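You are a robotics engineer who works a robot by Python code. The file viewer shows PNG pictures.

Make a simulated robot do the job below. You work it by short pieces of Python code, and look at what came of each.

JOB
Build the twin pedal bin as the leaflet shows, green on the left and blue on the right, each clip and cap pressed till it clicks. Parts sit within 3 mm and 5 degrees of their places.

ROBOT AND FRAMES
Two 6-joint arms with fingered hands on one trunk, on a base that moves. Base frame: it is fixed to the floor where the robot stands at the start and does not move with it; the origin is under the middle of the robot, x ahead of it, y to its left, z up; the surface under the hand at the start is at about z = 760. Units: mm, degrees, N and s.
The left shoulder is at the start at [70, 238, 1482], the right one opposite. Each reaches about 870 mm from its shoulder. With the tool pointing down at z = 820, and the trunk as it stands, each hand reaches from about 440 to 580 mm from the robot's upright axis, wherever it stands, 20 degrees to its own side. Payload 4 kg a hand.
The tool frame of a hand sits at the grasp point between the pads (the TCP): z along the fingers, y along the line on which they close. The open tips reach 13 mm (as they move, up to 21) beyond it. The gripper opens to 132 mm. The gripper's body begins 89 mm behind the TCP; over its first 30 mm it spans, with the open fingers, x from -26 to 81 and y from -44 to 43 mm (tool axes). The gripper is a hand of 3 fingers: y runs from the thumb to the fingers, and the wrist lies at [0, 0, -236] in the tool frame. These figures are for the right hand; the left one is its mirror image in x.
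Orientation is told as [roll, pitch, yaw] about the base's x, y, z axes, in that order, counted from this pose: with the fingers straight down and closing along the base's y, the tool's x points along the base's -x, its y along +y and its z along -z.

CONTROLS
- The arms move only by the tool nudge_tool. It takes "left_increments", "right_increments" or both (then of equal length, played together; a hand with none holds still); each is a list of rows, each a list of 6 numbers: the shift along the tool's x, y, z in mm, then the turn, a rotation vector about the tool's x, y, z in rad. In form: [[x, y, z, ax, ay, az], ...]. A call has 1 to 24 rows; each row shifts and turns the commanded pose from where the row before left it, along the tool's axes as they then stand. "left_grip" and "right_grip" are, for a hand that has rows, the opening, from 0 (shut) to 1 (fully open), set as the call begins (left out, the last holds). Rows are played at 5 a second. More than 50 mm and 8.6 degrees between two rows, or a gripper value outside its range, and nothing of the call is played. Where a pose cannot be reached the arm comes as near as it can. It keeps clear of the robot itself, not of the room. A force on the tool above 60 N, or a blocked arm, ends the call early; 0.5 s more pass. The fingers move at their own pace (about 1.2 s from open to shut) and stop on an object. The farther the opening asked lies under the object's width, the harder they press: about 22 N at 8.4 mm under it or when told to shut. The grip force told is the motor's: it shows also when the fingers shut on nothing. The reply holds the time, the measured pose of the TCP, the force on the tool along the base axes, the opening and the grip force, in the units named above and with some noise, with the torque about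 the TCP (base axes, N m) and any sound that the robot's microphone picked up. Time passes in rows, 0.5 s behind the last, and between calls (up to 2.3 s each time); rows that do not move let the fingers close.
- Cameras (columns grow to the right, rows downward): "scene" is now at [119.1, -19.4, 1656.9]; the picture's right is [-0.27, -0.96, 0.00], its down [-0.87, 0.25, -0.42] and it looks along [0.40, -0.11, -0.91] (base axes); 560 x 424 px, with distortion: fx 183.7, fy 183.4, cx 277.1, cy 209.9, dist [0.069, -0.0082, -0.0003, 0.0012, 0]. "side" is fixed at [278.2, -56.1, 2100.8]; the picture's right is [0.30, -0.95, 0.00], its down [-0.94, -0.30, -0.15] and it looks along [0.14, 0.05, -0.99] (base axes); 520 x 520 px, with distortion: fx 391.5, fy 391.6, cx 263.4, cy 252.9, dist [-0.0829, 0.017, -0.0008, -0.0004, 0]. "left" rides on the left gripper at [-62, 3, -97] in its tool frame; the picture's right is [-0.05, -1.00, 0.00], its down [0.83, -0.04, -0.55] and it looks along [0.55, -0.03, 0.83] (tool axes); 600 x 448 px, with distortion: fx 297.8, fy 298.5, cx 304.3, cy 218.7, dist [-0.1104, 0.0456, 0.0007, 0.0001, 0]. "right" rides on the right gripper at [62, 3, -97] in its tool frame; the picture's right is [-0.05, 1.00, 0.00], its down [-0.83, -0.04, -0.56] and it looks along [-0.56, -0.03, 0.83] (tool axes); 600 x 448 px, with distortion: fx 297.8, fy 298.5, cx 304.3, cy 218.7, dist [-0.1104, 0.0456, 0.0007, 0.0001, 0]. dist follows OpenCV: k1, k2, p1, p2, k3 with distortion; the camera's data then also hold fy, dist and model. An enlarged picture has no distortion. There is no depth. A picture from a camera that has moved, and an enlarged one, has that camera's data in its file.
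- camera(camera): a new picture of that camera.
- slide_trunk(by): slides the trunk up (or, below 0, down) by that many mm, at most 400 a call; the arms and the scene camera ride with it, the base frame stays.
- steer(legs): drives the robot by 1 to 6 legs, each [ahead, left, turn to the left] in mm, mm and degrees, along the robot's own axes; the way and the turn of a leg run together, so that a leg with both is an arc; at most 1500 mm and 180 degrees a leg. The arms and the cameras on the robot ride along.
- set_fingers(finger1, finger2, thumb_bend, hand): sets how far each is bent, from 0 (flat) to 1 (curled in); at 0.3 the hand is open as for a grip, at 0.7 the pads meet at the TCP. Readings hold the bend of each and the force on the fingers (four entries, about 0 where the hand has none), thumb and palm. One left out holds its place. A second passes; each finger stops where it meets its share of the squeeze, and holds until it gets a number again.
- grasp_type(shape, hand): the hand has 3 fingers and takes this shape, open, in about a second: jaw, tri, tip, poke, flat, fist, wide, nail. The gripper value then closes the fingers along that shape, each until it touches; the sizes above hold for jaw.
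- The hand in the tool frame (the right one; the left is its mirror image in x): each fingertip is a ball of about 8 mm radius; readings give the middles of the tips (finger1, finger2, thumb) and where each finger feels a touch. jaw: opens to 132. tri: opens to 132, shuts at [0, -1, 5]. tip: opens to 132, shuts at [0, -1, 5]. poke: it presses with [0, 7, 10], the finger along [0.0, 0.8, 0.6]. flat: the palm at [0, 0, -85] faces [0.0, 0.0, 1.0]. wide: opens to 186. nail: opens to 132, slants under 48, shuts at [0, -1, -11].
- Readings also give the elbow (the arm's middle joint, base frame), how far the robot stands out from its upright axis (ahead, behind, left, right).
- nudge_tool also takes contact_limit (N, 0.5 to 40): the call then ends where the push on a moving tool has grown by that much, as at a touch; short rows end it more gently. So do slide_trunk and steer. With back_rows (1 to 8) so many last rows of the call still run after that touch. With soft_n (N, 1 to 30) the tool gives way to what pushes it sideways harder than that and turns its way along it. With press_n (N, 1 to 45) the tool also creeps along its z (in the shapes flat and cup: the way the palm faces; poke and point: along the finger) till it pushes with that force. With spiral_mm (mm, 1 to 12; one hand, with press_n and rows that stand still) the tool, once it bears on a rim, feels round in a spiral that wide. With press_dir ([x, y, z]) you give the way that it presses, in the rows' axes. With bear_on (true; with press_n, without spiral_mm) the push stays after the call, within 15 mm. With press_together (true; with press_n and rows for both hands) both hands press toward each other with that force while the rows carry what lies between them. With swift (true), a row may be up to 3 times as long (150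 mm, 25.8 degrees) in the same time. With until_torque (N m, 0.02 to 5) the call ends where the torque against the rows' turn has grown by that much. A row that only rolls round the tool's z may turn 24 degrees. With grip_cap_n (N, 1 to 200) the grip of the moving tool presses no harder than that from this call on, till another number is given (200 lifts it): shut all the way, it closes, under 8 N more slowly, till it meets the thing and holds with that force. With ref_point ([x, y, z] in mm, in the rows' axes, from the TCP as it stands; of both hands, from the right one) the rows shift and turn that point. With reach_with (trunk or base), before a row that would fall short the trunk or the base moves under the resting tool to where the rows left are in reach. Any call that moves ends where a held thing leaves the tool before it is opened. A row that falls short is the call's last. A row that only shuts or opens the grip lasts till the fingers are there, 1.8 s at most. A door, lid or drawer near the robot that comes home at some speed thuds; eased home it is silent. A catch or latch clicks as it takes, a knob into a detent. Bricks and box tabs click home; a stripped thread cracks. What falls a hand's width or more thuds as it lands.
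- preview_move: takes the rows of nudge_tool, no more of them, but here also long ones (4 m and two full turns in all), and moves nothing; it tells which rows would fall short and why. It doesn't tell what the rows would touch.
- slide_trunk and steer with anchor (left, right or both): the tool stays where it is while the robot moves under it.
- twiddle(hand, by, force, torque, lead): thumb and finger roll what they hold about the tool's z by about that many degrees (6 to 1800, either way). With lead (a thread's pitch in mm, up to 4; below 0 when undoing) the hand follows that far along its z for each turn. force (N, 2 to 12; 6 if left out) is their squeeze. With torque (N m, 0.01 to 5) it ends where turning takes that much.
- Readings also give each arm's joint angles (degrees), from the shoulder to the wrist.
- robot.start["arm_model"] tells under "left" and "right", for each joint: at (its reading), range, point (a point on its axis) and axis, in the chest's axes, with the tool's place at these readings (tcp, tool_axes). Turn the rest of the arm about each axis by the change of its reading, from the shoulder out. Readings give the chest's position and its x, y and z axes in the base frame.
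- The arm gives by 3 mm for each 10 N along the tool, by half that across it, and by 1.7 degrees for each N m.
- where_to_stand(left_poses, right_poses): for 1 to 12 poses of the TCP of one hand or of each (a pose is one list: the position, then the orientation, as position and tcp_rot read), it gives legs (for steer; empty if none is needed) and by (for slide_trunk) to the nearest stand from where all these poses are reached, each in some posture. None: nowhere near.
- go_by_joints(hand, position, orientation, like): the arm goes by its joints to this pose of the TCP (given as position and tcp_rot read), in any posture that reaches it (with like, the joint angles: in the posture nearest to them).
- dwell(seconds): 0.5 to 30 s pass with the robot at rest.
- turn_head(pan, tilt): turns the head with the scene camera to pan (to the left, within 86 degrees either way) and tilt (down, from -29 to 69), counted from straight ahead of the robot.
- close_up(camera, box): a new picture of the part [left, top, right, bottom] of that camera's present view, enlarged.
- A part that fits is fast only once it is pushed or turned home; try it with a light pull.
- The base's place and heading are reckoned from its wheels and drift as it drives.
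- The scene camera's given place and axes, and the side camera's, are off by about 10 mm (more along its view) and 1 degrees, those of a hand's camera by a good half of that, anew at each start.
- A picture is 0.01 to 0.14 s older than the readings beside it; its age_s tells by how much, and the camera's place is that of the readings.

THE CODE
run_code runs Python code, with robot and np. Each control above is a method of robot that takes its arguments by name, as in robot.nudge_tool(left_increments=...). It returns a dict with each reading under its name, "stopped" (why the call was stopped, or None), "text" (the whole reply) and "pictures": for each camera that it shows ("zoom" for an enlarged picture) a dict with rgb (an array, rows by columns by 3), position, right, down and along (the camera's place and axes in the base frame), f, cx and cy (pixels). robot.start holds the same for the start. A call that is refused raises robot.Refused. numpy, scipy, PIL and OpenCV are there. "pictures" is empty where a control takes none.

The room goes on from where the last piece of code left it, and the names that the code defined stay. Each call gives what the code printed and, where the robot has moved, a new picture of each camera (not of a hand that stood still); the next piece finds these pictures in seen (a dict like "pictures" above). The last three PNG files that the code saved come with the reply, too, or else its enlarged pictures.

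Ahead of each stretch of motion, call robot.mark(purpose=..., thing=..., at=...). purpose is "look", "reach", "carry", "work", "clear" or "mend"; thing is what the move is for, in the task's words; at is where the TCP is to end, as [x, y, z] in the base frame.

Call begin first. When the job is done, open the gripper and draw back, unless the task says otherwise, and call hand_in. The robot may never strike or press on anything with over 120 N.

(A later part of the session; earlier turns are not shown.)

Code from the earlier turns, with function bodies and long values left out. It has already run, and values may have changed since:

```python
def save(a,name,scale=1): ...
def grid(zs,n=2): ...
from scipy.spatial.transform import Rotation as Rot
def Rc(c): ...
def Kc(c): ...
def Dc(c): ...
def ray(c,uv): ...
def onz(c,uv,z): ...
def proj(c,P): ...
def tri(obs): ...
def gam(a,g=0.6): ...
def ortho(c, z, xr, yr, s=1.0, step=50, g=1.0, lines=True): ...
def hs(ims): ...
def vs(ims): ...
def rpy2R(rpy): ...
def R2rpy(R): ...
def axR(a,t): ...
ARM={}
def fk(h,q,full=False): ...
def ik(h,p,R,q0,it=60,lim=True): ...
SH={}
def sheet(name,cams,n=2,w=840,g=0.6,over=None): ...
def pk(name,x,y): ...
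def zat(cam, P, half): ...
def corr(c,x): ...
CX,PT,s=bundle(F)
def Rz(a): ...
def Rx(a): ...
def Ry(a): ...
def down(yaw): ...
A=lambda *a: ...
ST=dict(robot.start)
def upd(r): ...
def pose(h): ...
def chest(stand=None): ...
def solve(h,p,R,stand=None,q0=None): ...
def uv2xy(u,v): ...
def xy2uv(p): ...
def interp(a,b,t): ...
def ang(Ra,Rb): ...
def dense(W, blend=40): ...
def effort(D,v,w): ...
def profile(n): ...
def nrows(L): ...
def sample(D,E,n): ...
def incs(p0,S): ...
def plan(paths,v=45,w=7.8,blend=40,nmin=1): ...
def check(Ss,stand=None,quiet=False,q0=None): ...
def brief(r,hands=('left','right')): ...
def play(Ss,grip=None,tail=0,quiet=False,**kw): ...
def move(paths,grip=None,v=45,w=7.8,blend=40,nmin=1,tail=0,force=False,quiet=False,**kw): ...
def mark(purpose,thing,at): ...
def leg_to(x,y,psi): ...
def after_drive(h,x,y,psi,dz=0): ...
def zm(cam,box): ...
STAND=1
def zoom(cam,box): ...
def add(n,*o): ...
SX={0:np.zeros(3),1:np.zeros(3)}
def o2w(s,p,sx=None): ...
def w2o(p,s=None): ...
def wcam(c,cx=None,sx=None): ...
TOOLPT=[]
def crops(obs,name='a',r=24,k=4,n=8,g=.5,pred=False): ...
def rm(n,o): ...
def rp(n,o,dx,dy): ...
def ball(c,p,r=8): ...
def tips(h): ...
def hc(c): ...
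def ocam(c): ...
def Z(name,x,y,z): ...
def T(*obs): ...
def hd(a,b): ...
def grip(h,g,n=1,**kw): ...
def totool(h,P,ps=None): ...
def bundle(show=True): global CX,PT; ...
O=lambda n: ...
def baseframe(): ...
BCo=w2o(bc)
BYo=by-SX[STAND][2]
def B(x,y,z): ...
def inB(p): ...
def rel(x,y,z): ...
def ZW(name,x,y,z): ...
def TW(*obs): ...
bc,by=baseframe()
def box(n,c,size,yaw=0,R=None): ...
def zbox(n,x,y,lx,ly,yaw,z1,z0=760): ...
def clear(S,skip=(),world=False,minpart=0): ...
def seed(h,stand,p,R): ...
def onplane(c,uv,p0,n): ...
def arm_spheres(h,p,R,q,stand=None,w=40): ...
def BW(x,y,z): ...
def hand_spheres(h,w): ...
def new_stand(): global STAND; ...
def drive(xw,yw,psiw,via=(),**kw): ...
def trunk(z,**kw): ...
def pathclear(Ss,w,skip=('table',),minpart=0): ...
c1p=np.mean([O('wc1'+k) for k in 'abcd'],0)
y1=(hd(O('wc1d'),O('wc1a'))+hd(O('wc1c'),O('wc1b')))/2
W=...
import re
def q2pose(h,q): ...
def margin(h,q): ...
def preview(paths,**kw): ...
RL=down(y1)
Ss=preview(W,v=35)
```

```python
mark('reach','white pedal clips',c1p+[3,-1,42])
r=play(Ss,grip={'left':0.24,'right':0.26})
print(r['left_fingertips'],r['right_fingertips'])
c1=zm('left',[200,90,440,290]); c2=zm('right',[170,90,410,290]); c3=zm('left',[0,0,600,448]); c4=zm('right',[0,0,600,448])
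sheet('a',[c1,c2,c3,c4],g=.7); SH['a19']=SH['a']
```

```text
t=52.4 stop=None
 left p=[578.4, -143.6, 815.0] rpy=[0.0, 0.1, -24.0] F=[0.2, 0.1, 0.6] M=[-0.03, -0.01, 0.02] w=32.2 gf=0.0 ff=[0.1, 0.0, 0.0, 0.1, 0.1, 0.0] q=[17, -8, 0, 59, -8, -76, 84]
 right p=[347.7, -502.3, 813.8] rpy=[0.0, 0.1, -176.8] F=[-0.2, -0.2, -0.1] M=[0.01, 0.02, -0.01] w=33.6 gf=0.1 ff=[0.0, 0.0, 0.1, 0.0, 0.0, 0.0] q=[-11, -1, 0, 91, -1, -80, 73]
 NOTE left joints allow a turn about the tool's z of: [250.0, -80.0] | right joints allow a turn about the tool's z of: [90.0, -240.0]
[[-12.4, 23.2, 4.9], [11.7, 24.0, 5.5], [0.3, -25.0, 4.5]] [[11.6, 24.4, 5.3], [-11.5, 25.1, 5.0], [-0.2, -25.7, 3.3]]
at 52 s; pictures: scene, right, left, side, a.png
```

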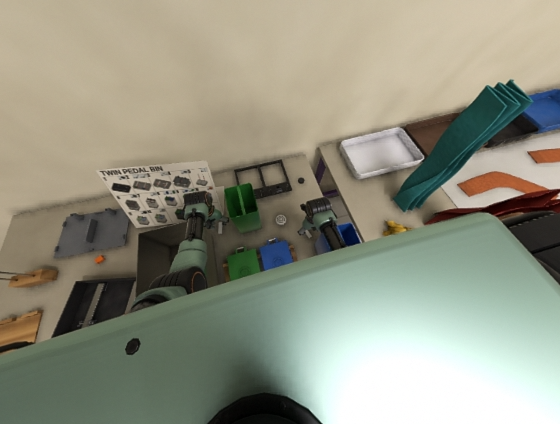

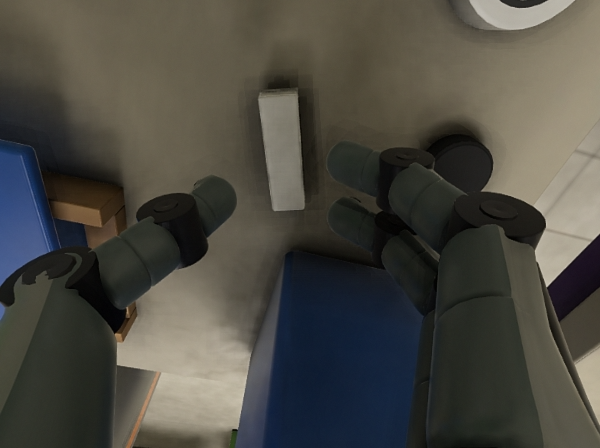

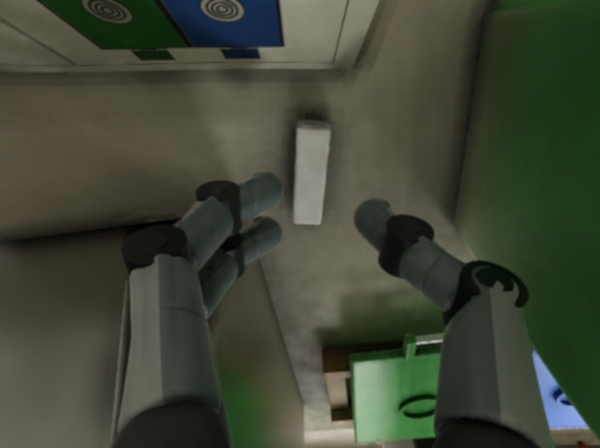

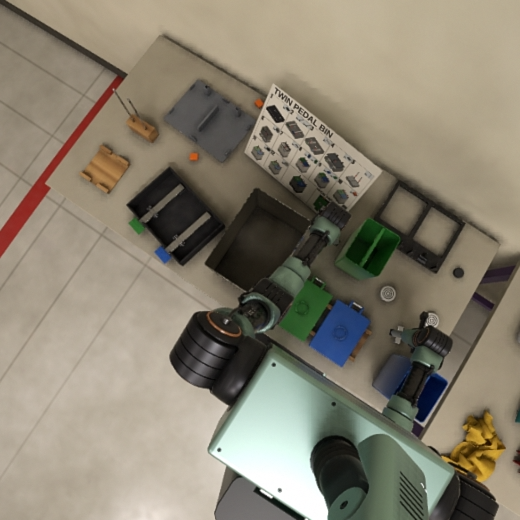

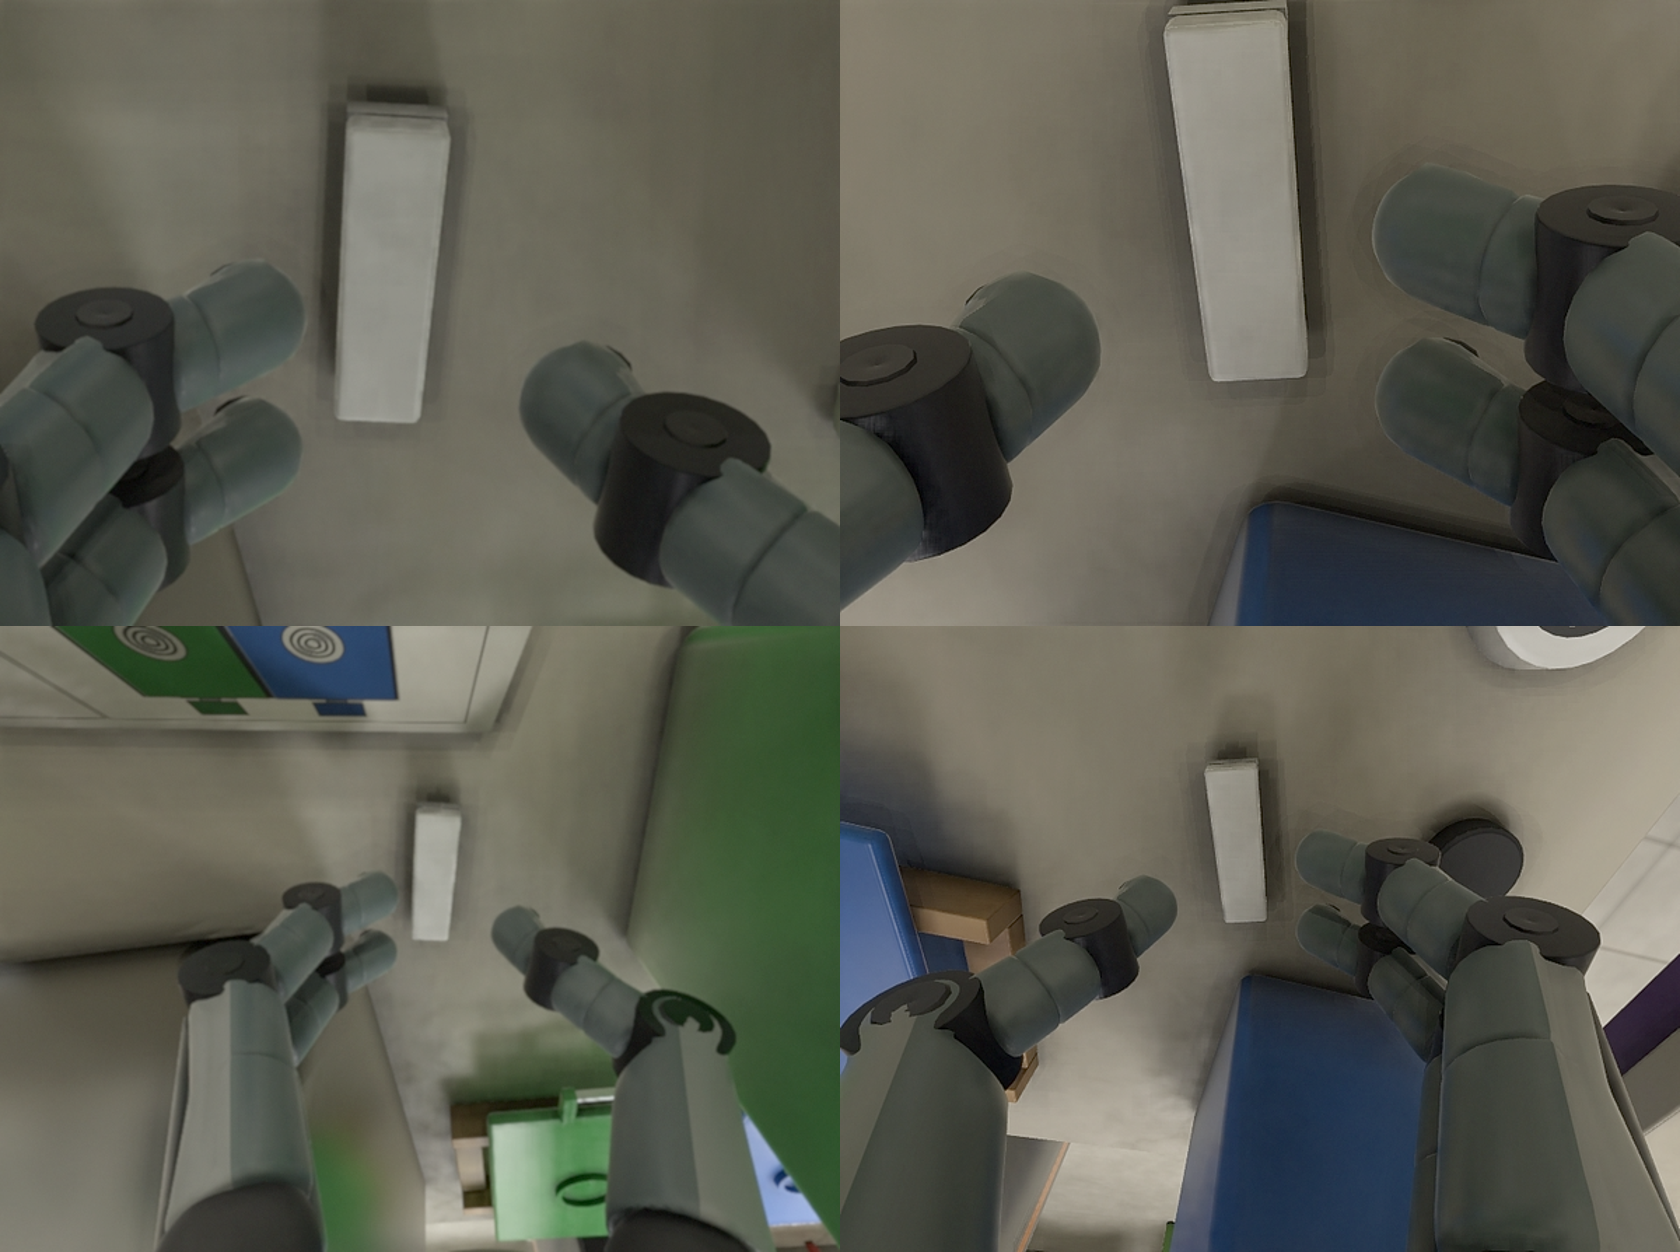

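```python
for h,xy in (('right',(1237.8,330)),('left',(411.8,391))):
    tp=tips(h); c,uv=pk('a19',*xy); TOOLPT.append((c,np.array(uv),(tp[0]+tp[1])/4+tp[2]/2,np.array([4.,25.])))
for n,*o in (('wc1a',346,124),('wc1b',450,127),('wc1c',419,423),('wc1d',336,420),('wc2a',1164,24),('wc2b',1288,17),('wc2c',1307,377),('wc2d',1210,382),('leafb',313,642),('leafg',150,640),('leafBR',493,733),('gring',586,1190)): add(n,('a19',*o))
for n,*o in (('wc2a',379,402),('wc2b',432,413),('wc2c',391,591),('wc2d',340,576),('cap1',265,64),('cap2',730,351),('filt2',640,617),('cap2',223,876),('cap1',576,848),('filt1',217,1226),('tabR',119,1413),('frFarR',303,1413),('frNearR',326,1155),('leafb',1222,991),('leafg',1053,972),('wc1a',1236,1183),('wc1b',1305,1188),('wc1c',1244,1393),('wc1d',1189,1387)): add(n,('b18',*o))
rm('filt1',('b16',322,1122)); rm('bring',('b16',258,487)); rm('baseFL',('a3',898,1225))
bundle()
CAMT={}
def hpose(h,c):
    # hand pose that goes with this picture (its own noise), from the nominal mount
    t,Rr=CAMT[h]; R=Rc(c).T@Rr; return c['position']-R@t,R
CAMT['left']=(np.mean([x[0] for x in rel_],0),None) if False else None
def mount(h):
    ts=[];Rs=[];seen_=set()
    for k,v in SH.items():
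        for e in v:
            c=e[0]
            if c.get('cam')==h and 'hand' in c and tuple(c['position']) not in seen_:
                seen_.add(tuple(c['position'])); hp,hR=c['hand'][h]; ts.append(hR.T@(c['position']-hp)); Rs.append(Rc(c)@hR)
    return np.mean(ts,0),Rot.from_matrix(Rs).mean().as_matrix()
CAMT['left']=mount('left'); t,Rr=CAMT['left']; print(t,Rr,mount('right'))
CAMT['right']=(t*[-1,1,1],np.diag([-1,1,1])@Rr@np.diag([-1,1,1])); print(CAMT['right'])
def TZ(name,x,y,z):
    # point on the plane z, in the tool frame of that picture's hand
    c,uv=pk(name,x,y); return totool(c['cam'],onz(ocam(c),uv,z),hpose(c['cam'],c))
for h,k,pts in (('left','wc1',((346,124),(450,127),(419,423),(336,420))),('right','wc2',((1164,24),(1288,17),(1307,377),(1210,382)))):
    zt=np.mean([PT[k+x][2] for x in 'abcd']); P=np.array([TZ('a19',*q,zt) for q in pts]); print(h,zt,P,P.mean(0),np.linalg.norm(P[0]+P[1]-P[2]-P[3])/2,np.linalg.norm(P[0]-P[1]),hd(P[2]+P[3],P[0]+P[1]),hpose(h,pk('a19',*pts[0])[0])[0],pose(h)[0])
```

```text
side [-2.66 -5.07  6.53 -0.61 -0.45 -0.81] +- [2.06 2.8  2.35 0.12 0.08 0.1 ]
scene [ 7.11 -5.73 -0.79  0.05 -0.65  0.16] +- [1.58 2.06 2.12 0.12 0.1  0.1 ]
left [ -5.43  -3.94 -12.04  -0.07   0.3    0.35] +- [0.56 1.37 1.77 0.1  0.08 0.1 ]
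right [ 7.24  3.56 10.9   0.35  0.31  0.24] +- [0.59 1.29 1.78 0.13 0.13 0.11]
stand 2 [-4.36  0.67 -0.98] rms 0.77 pose noise max [0.43 0.27 0.44 0.05 0.07 0.07]
 outlier ('baseBR', ('a0', 1606, 379)) [ 1.42 -4.06]
 outlier ('baseBR', ('b2', 1611, 844)) [-0.96  2.87]
 outlier ('leafb', ('a18', 516, 129)) [3.   0.58]
 outlier ('frNearR', ('b18', 326, 1155)) [1.55 4.07]
 outlier ('wc1a', ('b18', 1236, 1183)) [ 4.19 -0.67]
 outlier ('bring', ('a17', 987, 1158)) [1.2  2.82]
[-62.66   3.67 -97.5 ] [[-0.05 -1.    0.  ]
 [ 0.83 -0.04 -0.56]
 [ 0.55 -0.03  0.83]] (array([ 62.06,   2.91, -96.89]), array([[-0.05,  1.  ,  0.  ],
       [-0.83, -0.04, -0.56],
       [-0.56, -0.03,  0.83]]))
(array([ 62.66,   3.67, -97.5 ]), array([[-0.05,  1.  , -0.  ],
       [-0.83, -0.04, -0.56],
       [-0.55, -0.03,  0.83]]))
left 774.0987684103409 [[-29.21  10.22  40.13]
 [-29.51  -6.54  40.14]
 [ 28.78  -6.17  40.2 ]
 [ 28.77  10.19  40.18]] [-0.29  1.93 40.16] 58.13066092304443 16.75553418326143 -179.83423873572542 [ 579.19 -144.99  814.26] [ 578.4 -143.6  815. ]
right 773.8992462042687 [[ 30.33  -9.01  39.29]
 [ 30.32   7.72  39.28]
 [-26.45   7.36  39.26]
 [-26.52  -9.09  39.26]] [ 1.92 -0.75 39.27] 56.81500658518012 16.729991855858753 0.22213162423406657 [ 346.78 -501.72  813.17] [ 347.7 -502.3  813.8]
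at 52 s; pictures: none, as the robot has not moved
```

```python
CAMT['left']=(A(-62.4,3.4,-97.3),CAMT['left'][1]); CAMT['right']=(A(62.4,3.4,-97.3),CAMT['right'][1])
def tstep(h,d,rz=0):
    p,R=pose(h); return p+R@np.array(d,float),R@Rz(rz)
pl,Rl=tstep('left',(-0.3,1.5,38.2)); pr,Rr_=tstep('right',(1.7,-1.2,37.4))
mark('reach','white pedal clips',pl)
r=move({'left':[(pl,down(R2rpy(Rl)[2]))],'right':[(pr,down(R2rpy(Rr_)[2]))]},v=14)
r=grip(['left','right'],0)
c1=zm('left',[200,130,440,330]); c2=zm('right',[170,110,410,310])
sheet('a',[c1,c2],g=.7); SH['a20']=SH['a']
```

```text
t=53.7 stop=None
 left p=[579.9, -142.3, 775.9] rpy=[0.0, 0.1, -24.0] F=[-0.9, 0.0, 0.4] M=[0.03, -0.01, 0.02] w=32.2 gf=0.0 ff=[0.0, 0.0, 0.0, 0.1, 0.0, 0.0] q=[21, -7, 0, 45, -7, -66, 85]
 right p=[349.0, -500.0, 775.2] rpy=[0.0, 0.0, -176.8] F=[-0.3, 0.2, 0.6] M=[-0.01, 0.02, 0.01] w=33.6 gf=0.1 ff=[0.0, 0.1, 0.0, 0.0, 0.1, 0.1] q=[-8, -1, 0, 81, -1, -73, 73]
 NOTE left joints allow a turn about the tool's z of: [250.0, -80.0] | right joints allow a turn about the tool's z of: [90.0, -240.0]
t=55.0 stop=None
 left p=[579.7, -142.2, 776.0] rpy=[0.0, 0.1, -24.0] F=[-0.2, -0.2, 0.5] M=[0.01, -0.02, -0.03] w=12.5 gf=22.1 ff=[7.3, 7.2, 0.1, 0.1, 14.5, 0.0] q=[21, -7, 0, 45, -7, -66, 85]
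 right p=[348.8, -499.9, 775.3] rpy=[-0.1, 0.0, -176.8] F=[-0.1, -0.5, -0.4] M=[-0.02, -0.01, 0.0] w=13.0 gf=22.3 ff=[7.1, 7.0, 0.0, 0.1, 14.2, 0.0] q=[-8, -1, 0, 82, -1, -73, 73]
 NOTE left_mean force: [-0.04, 0.13, 0.35] | left_touch: [[-11.1, 6.7, 5.6], [12.1, 7.3, 4.8], [-0.4, -9.3, 3.8]] | right_mean force: [-0.06, -0.2, 0.1] | right_touch: [[11.5, 9.0, 4.8], [-12.5, 7.8, 5.6], [-0.1, -7.8, 3.6]] | left joints allow a turn about the tool's z of: [250.0, -80.0] | right joints allow a turn about the tool's z of: [90.0, -240.0]
  tips [[-12.2, 12.7, 4.8], [11.1, 13.0, 4.8], [0.5, -16.1, 4.0]] bend [0.67, 0.67, 0.65]
  tips [[12.5, 14.6, 4.7], [-11.7, 13.9, 4.8], [-0.4, -15.0, 4.2]] bend [0.66, 0.66, 0.66]
at 55 s; pictures: scene, right, left, side, a.png
```

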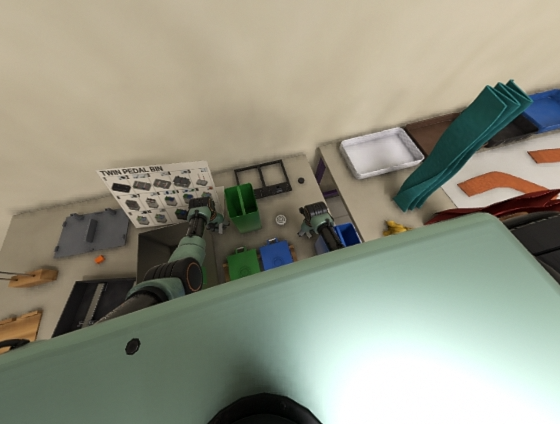

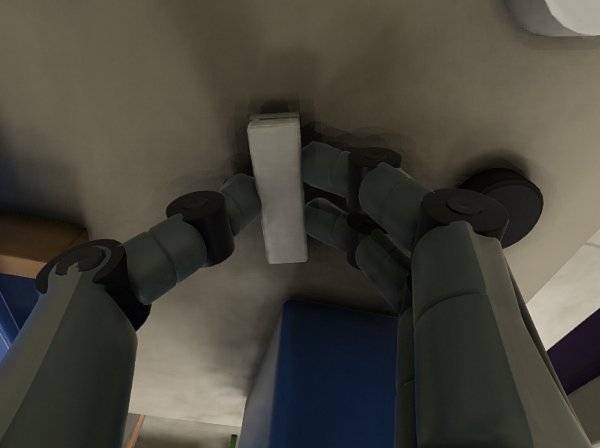

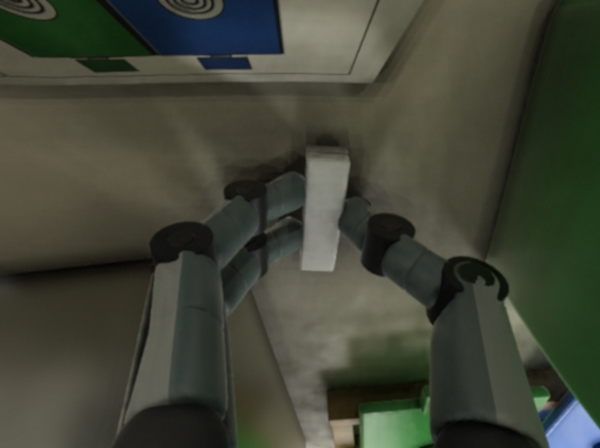

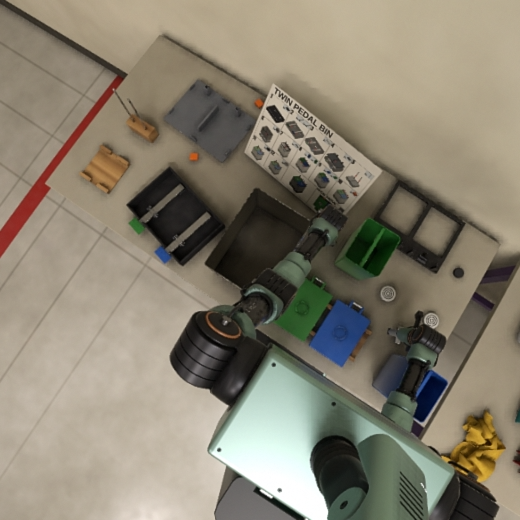

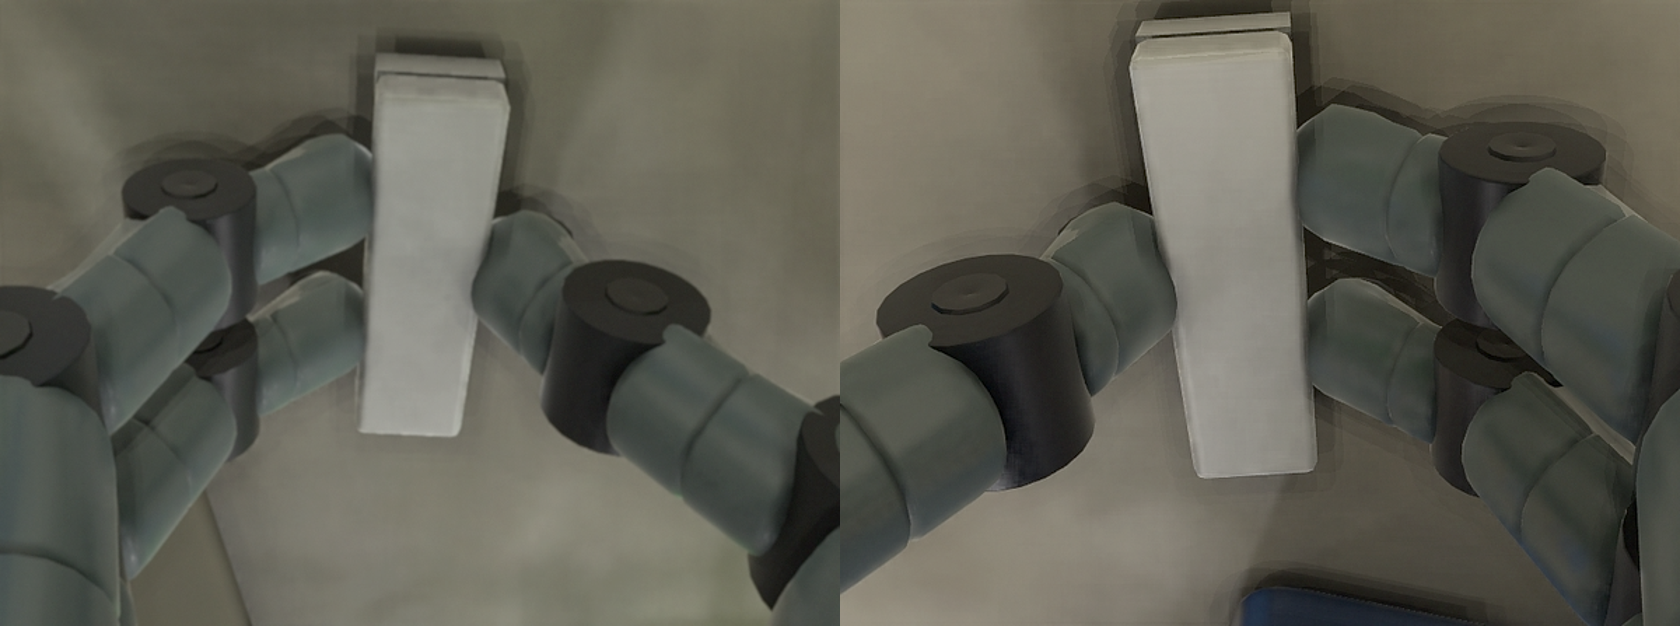

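```python
pl,Rl=pose('left'); pr,Rr_=pose('right'); h0=ST['robot x, y, heading'][2]
W={'left':[(pl+[2,0,35],Rl,20),(pl+[32,-1,130],Rl,30),(pl+[46,2,245],Rl,30),(rel(545,215,1045),down(h0-60))],
   'right':[(pr+[3,0,50],Rr_,25),(pr+[40,-8,140],down(-160),50),(rel(520,-290,1040),down(h0-90))]}
Ss=preview(W,v=35); pathclear(Ss,14)
```

```text
left rows 15 margins [3, 3, 3, 3, 2, 2, 3, 3, 4, 4, 3, 3, 2, 2, 2] dq 9 q [  28.   -3.    0.   86.   -3. -113.   31.]
right rows 15 margins [9, 9, 9, 8, 9, 9, 10, 10, 8, 6, 5, 3, 2, 1, 1] dq 7 q [  23.    8.    0.   90.    8. -114.   -0.]
every row is in reach
left clearance [('shell', (10, 1, 0)), ('leaf', (32, 2, 0)), ('gb', (34, 1, 0))]
right clearance [('bb', (22, 4, 0)), ('lids', (29, 1, 0)), ('gb', (146, 2, 4)), ('frame', (217, 0, 9))]
at 55 s; pictures: scene, side
```

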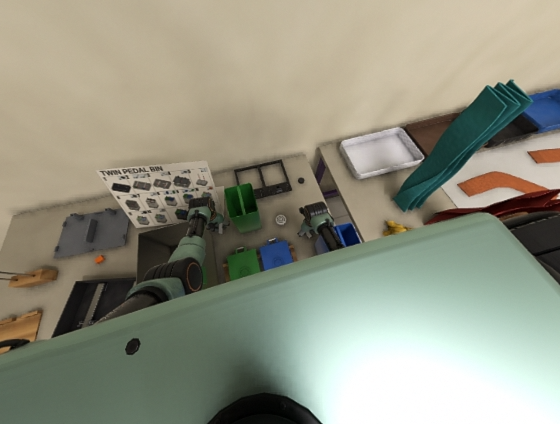

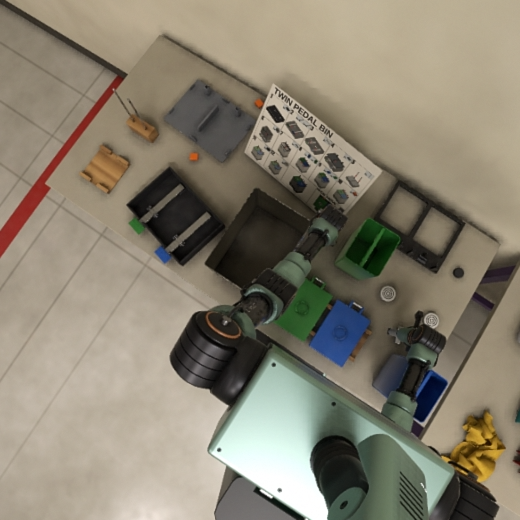

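```python
mark('carry','white pedal clips',W['right'][-1][0])
r=play(Ss)
c1=zm('left',[200,130,440,330]); c2=zm('right',[170,110,410,310])
sheet('b',[c1,c2],g=.7); SH['b21']=SH['b']
ok=(not r['stopped']) and r['left_gripper_width']>9 and r['right_gripper_width']>9
st=(*uv2xy(-60,600),-15.7,1454)
for z in (799,860): print(seed('right',st,BW(-50,-70,z),down(by-90)))
if ok:
    mark('carry','white pedal clips',w2o(BW(-50,-70,860)))
    r=drive(*uv2xy(-70,590),-15.7)
    c1=zm('left',[0,0,600,448]); c2=zm('right',[0,0,600,448]); c3=zat('scene',w2o(BW(0,0,800)),260); c4=zm('scene',[150,100,450,300])
    sheet('a',[c1,c2,c3,c4],g=.6); SH['a21']=SH['a']
```

```text
t=58.5 stop=None
 left p=[645.4, -111.7, 1046.3] rpy=[0.0, 0.0, -73.5] F=[-0.7, 0.6, -0.1] M=[-0.01, 0.0, 0.02] w=13.6 gf=22.4 ff=[10.7, 10.5, 0.0, 0.1, 21.2, 0.1] q=[27, -3, 0, 87, -3, -114, 30]
 right p=[505.1, -596.8, 1041.2] rpy=[0.0, 0.0, -103.2] F=[-0.3, 0.7, -0.2] M=[0.01, -0.01, -0.01] w=13.5 gf=21.5 ff=[10.0, 10.3, 0.0, 0.0, 20.3, 0.0] q=[23, 8, 0, 92, 8, -115, 0]
 NOTE left_touch: [[-10.9, 7.9, 4.7], [12.2, 8.3, 5.2], [0.3, -8.6, 3.0]] | right_touch: [[11.7, 9.1, 5.7], [-12.2, 9.3, 4.9], [0.5, -7.7, 4.1]] | left joints allow a turn about the tool's z of: [200.0, -140.0] | right joints allow a turn about the tool's z of: [170.0, -170.0]
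[ -7.29  -4.79   0.    84.35  -4.83 -77.25  13.4 ]
[ -9.7   -5.95   0.    97.89  -5.83 -88.32  12.11]
legs [[-171.8, 761.8, -1.4]] -> [88.3, 598.4, -14.1]
t=62.9 stop=None
 left p=[668.8, 673.2, 1047.1] rpy=[0.2, 0.1, -74.0] F=[-0.1, 0.4, 0.6] M=[0.01, -0.01, -0.01] w=13.6 gf=21.9 ff=[10.7, 10.5, 0.1, 0.1, 21.3, 0.0] q=[27, -3, 0, 87, -3, -114, 30]
 right p=[526.8, 189.4, 1041.4] rpy=[0.1, 0.0, -103.7] F=[-0.3, -0.2, 0.4] M=[0.02, 0.0, -0.01] w=13.0 gf=22.5 ff=[10.1, 10.0, 0.0, 0.1, 19.9, 0.0] q=[23, 8, 0, 92, 8, -115, 0]
 NOTE left_touch: [[-11.3, 6.9, 4.6], [12.6, 7.8, 4.1], [0.4, -8.8, 3.5]] | right_touch: [[12.5, 8.4, 4.7], [-11.8, 7.9, 4.6], [-0.3, -8.2, 4.7]]
at 63 s; pictures: scene, right, left, side, b.png, a.png
```

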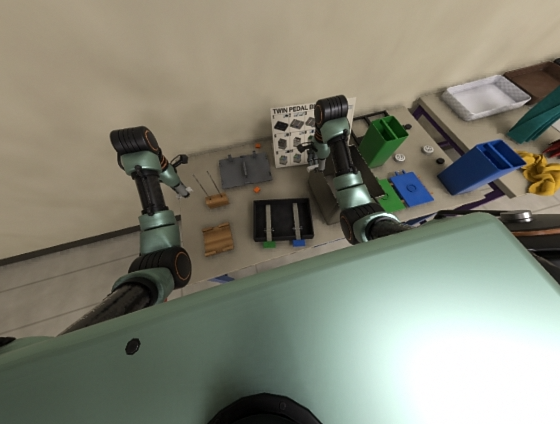

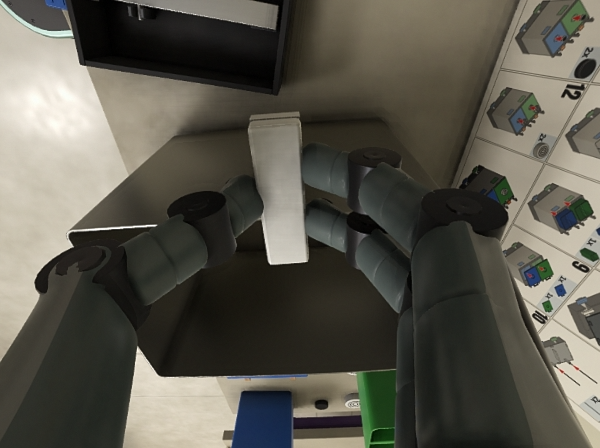

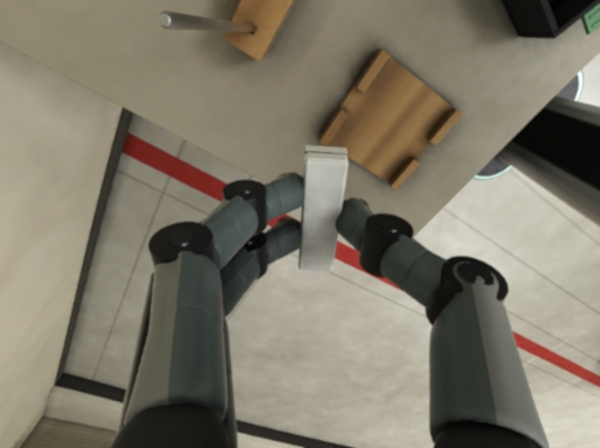

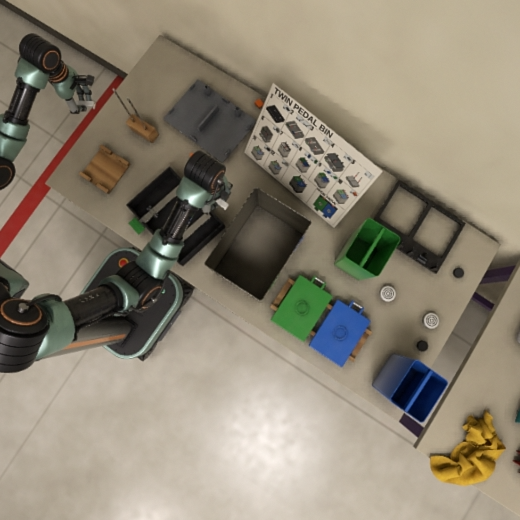

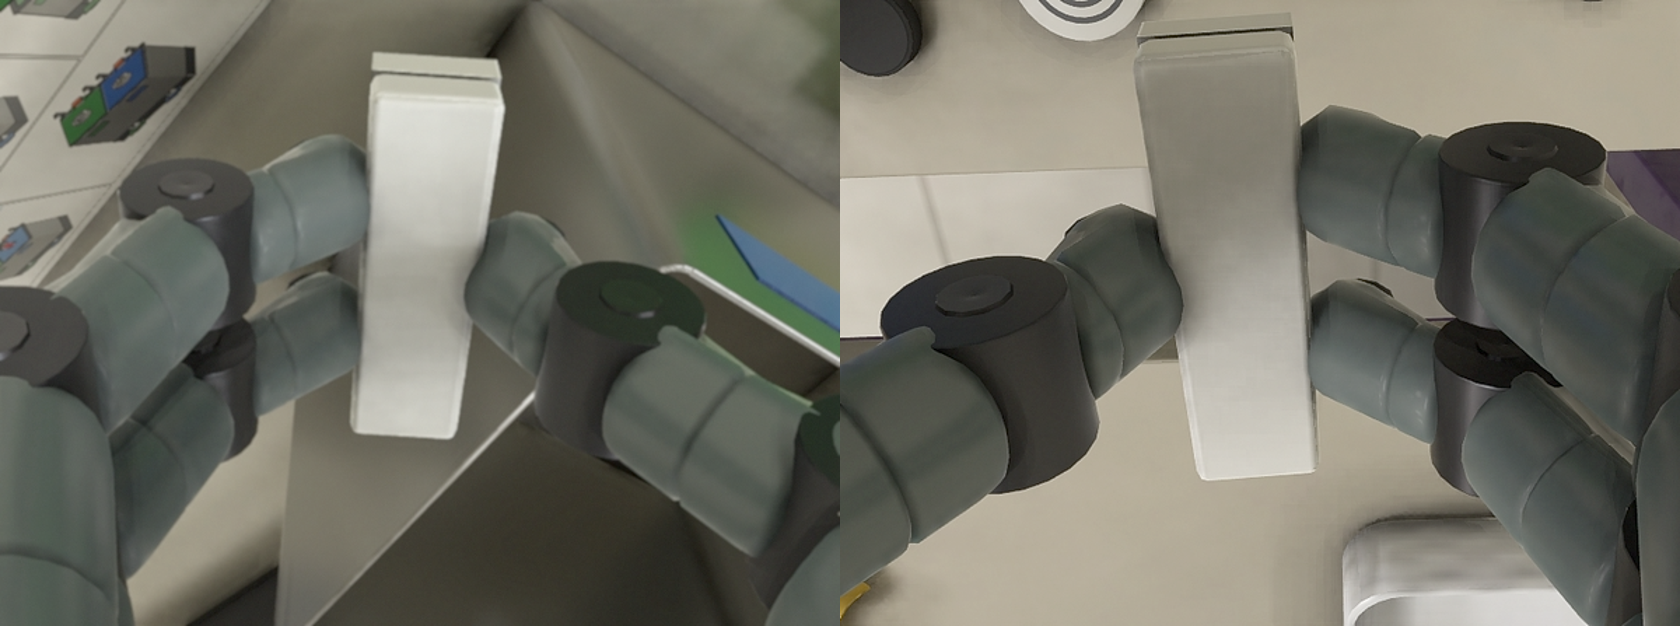

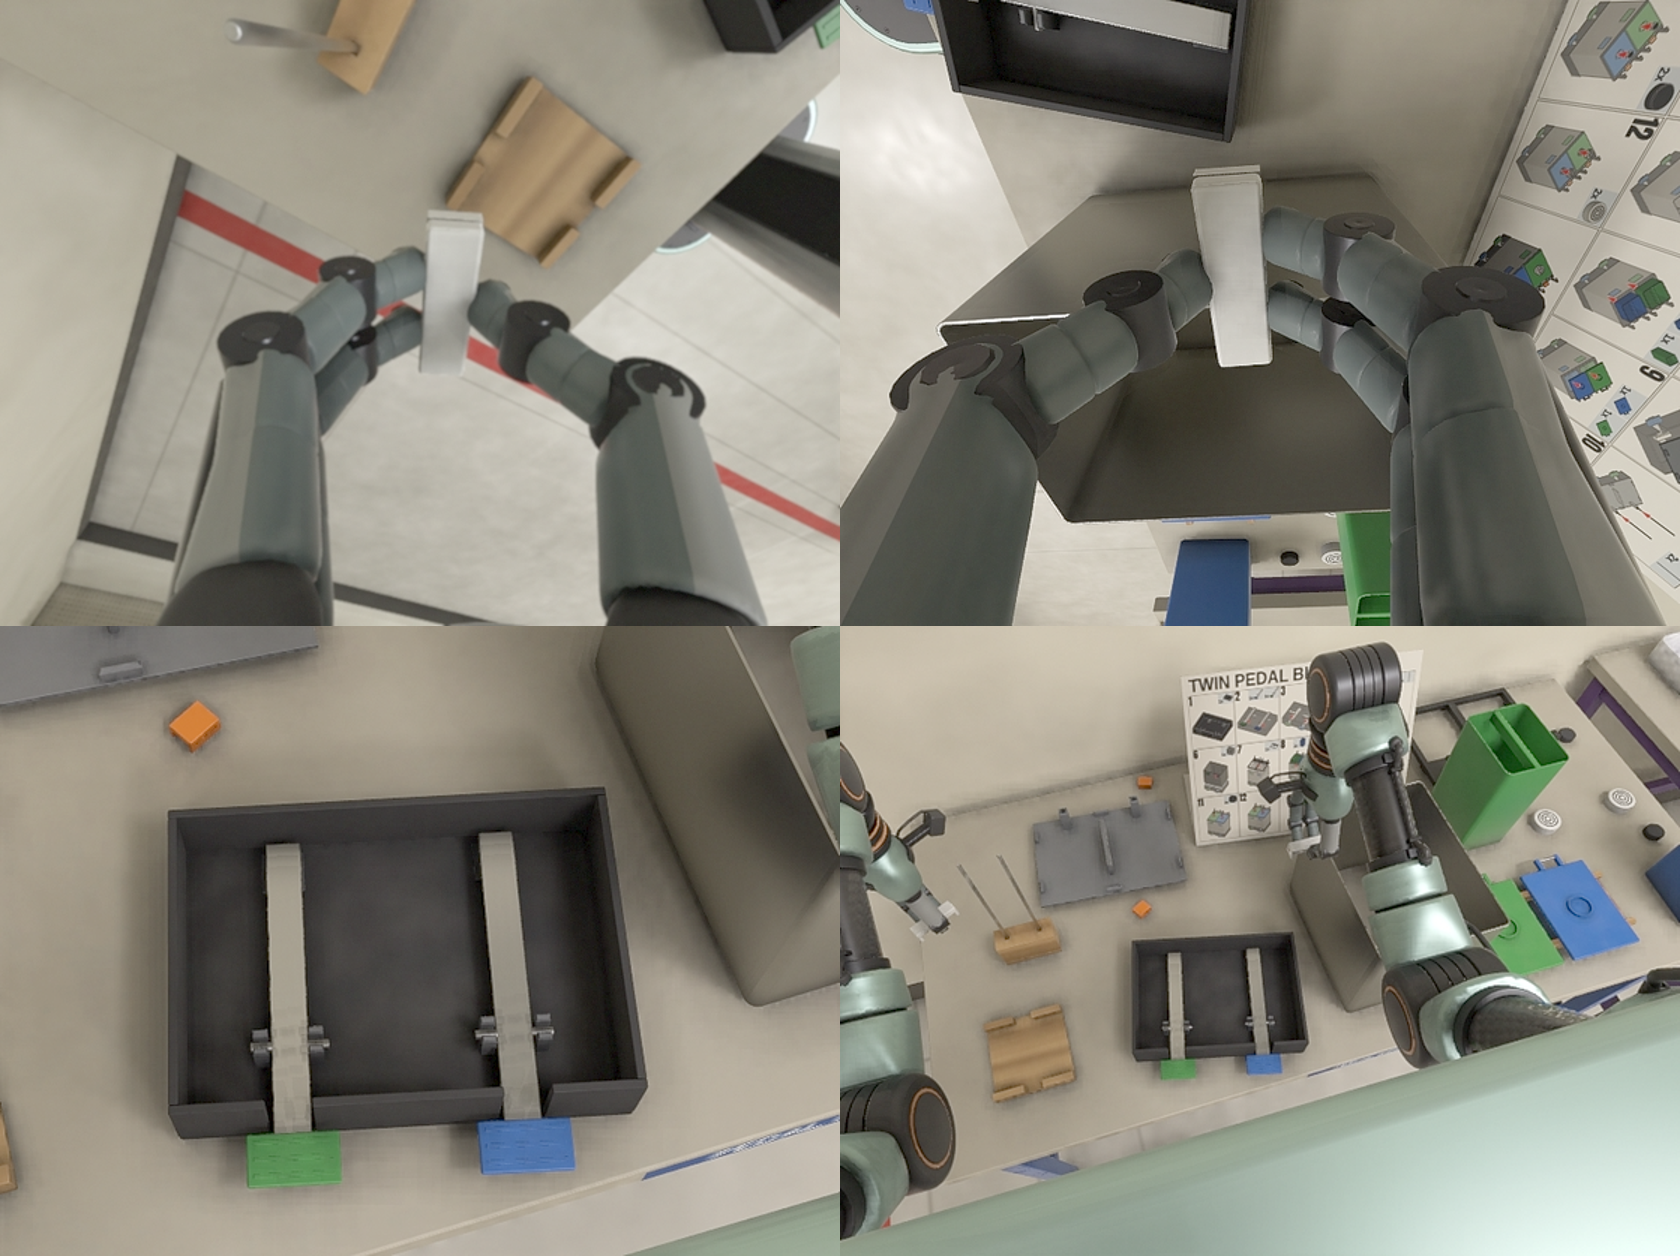

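```python
for n,*o in (('baseBL',168,812),('baseBR',606,787),('baseFL',169,1111),('baseFR',648,1083),('deckFR',318,645),('baseBR',1230,141),('baseFR',951,93),('rodL',233,31),('blkFL',365,95),('cap1',1547,819),('cap2',1622,798),('bring',1579,905),('leafTL',1181,677),('deckFL',1040,907),('tabR',1555,679)): add(n,('a21',*o))
bundle()
def setB():
    global bc,by,BCo,BYo
    bc,by=baseframe(); BCo=w2o(bc); BYo=by-SX[STAND][2]
setB(); print(bc,by,BCo,BYo)
def plane_in_tool(name,x,y,zt):
    c,uv=pk(name,x,y); h=c['cam']; hp,hR=hpose(h,c)
    return hR.T@(onplane(hc(c),uv,hp+hR@A(0,0,zt),hR[:,2])-hp)
CL={}
for h,pts in (('left',((370,97),(504,102),(457,439),(352,433))),('right',((1134,62),(1296,50),(1317,472),(1198,481)))):
    for zt in (0,2):
        P=np.array([plane_in_tool('b21',*q,zt) for q in pts]); print(h,zt,P.mean(0),np.linalg.norm(P[0]+P[1]-P[2]-P[3])/2,np.linalg.norm(P[0]-P[1]),np.linalg.norm(P[2]-P[3]),hd(P[2]+P[3],P[0]+P[1]))
c1=zat('scene',w2o(A(850,350,780)),230); c2=zat('scene',w2o(A(740,550,880)),220)
sheet('b',[c1,c2],g=.7); SH['b22']=SH['b']
Rr_=down(BYo-90)
W={'right':[(B(0,-60,975),down(BYo-85),50),(B(-48,-70,870),Rr_,30),(B(-50,-70,822),Rr_)]}
Ss=preview(W,v=35); pathclear(Ss,14,skip=('table','bin'))
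```

```text
side [-3.66 -3.42  6.46 -0.53 -0.41 -0.81] +- [1.89 2.61 2.3  0.12 0.08 0.09]
scene [ 7.17 -4.13 -0.99  0.14 -0.66  0.16] +- [1.29 1.91 2.05 0.11 0.08 0.08]
left [ -5.54  -3.78 -12.15  -0.05   0.29   0.33] +- [0.54 1.3  1.72 0.1  0.08 0.09]
right [ 7.16  3.28 10.9   0.3   0.33  0.28] +- [0.58 1.26 1.73 0.13 0.12 0.1 ]
stand 3 [ 8.63 -8.43 -1.81] rms 0.76 pose noise max [0.42 0.26 0.41 0.06 0.07 0.07]
 outlier ('baseBR', ('a0', 1606, 379)) [ 1.34 -3.97]
 outlier ('baseBR', ('b2', 1611, 844)) [-1.02  2.96]
 outlier ('leafb', ('a18', 516, 129)) [2.99 0.58]
 outlier ('frNearR', ('b18', 326, 1155)) [1.6  4.06]
 outlier ('wc1a', ('b18', 1236, 1183)) [ 4.17 -0.68]
[482.34 338.15 818.31] -28.40670170229622 [481.48 358.88 818.31] -26.59567542751263
left 0 [-0.07 -1.83  0.  ] 56.94767897192455 16.672133507167178 16.790631550377377 -179.99929036481652
left 2 [ 1.29 -2.04  2.  ] 58.02924062620528 16.988773985267866 17.109522566901457 -179.9992903648165
right 0 [ 0.43  0.3  -0.  ] 55.29708571628324 16.093034116077543 15.868470276247143 0.3345880877824442
right 2 [-0.74  0.08  2.  ] 56.52518389897678 16.450445825862424 16.22089462657146 0.33458808778244364
right rows 11 margins [1, 1, 2, 4, 2, 1, 1, 1, 2, 3, 3] dq 6 q [ -6.  -7.   0.  87.  -7. -81.  13.]
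every row is in reach
right clearance [('shell', (71, 0, 0)), ('rodR', (304, 2, 4)), ('block', (310, 2, 10)), ('leaf', (312, 1, 0))]
at 63 s; pictures: scene, side, b.png
```

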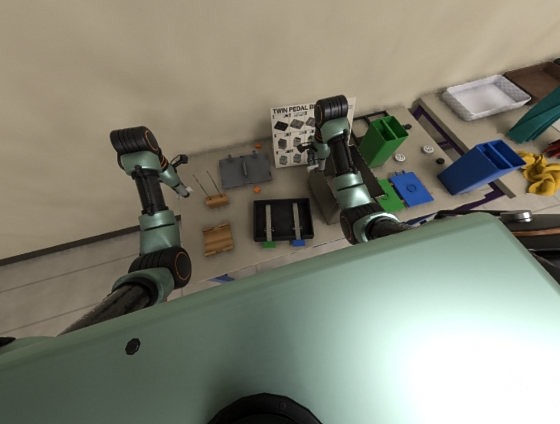

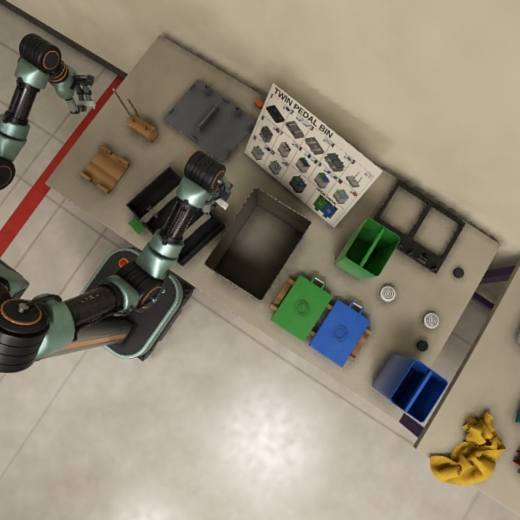

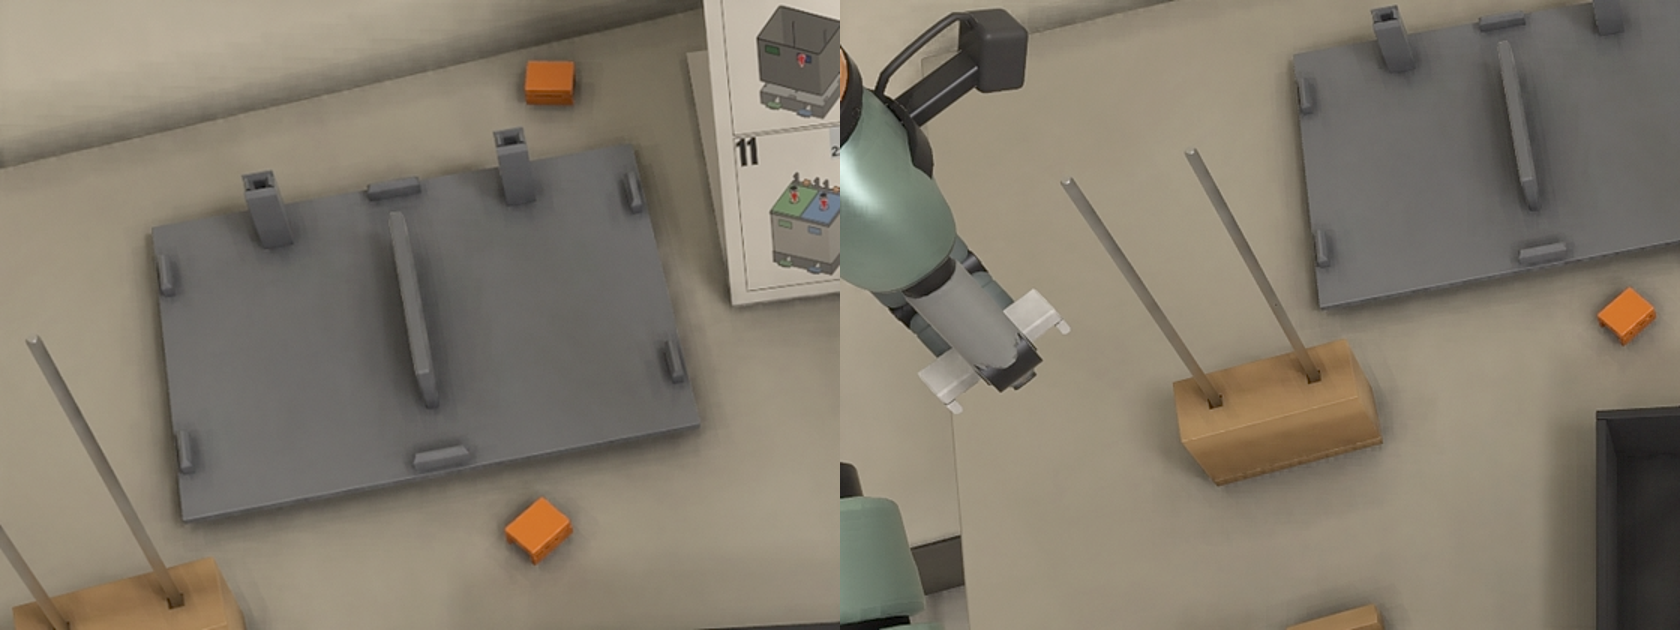

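```python
mark('carry','white pedal clip',W['right'][-1][0])
r=play(Ss)
c1=zm('right',[170,60,410,300]); c2=zm('right',[0,0,600,448]); c3=zat('scene',B(-50,-70,800),80); c4=zat('side',B(-50,-70,800),110)
sheet('a',[c1,c2,c3,c4],g=.55); SH['a23']=SH['a']
```

```text
t=65.7 stop=None
 right p=[403.6, 320.0, 822.3] rpy=[-0.2, -0.3, -116.2] F=[0.0, -0.5, 0.8] M=[0.02, -0.01, -0.02] w=12.8 gf=22.0 ff=[10.1, 10.1, 0.1, 0.1, 20.1, 0.1] q=[-6, -7, 0, 88, -8, -82, 12]
 NOTE left_touch: [[-10.9, 6.5, 5.2], [12.2, 7.1, 4.8], [-0.1, -8.8, 3.6]] | right_touch: [[11.1, 8.0, 4.8], [-11.8, 8.2, 4.7], [-0.1, -8.9, 4.3]] | right joints allow a turn about the tool's z of: [160.0, -180.0]
at 66 s; pictures: scene, right, side, a.png
```

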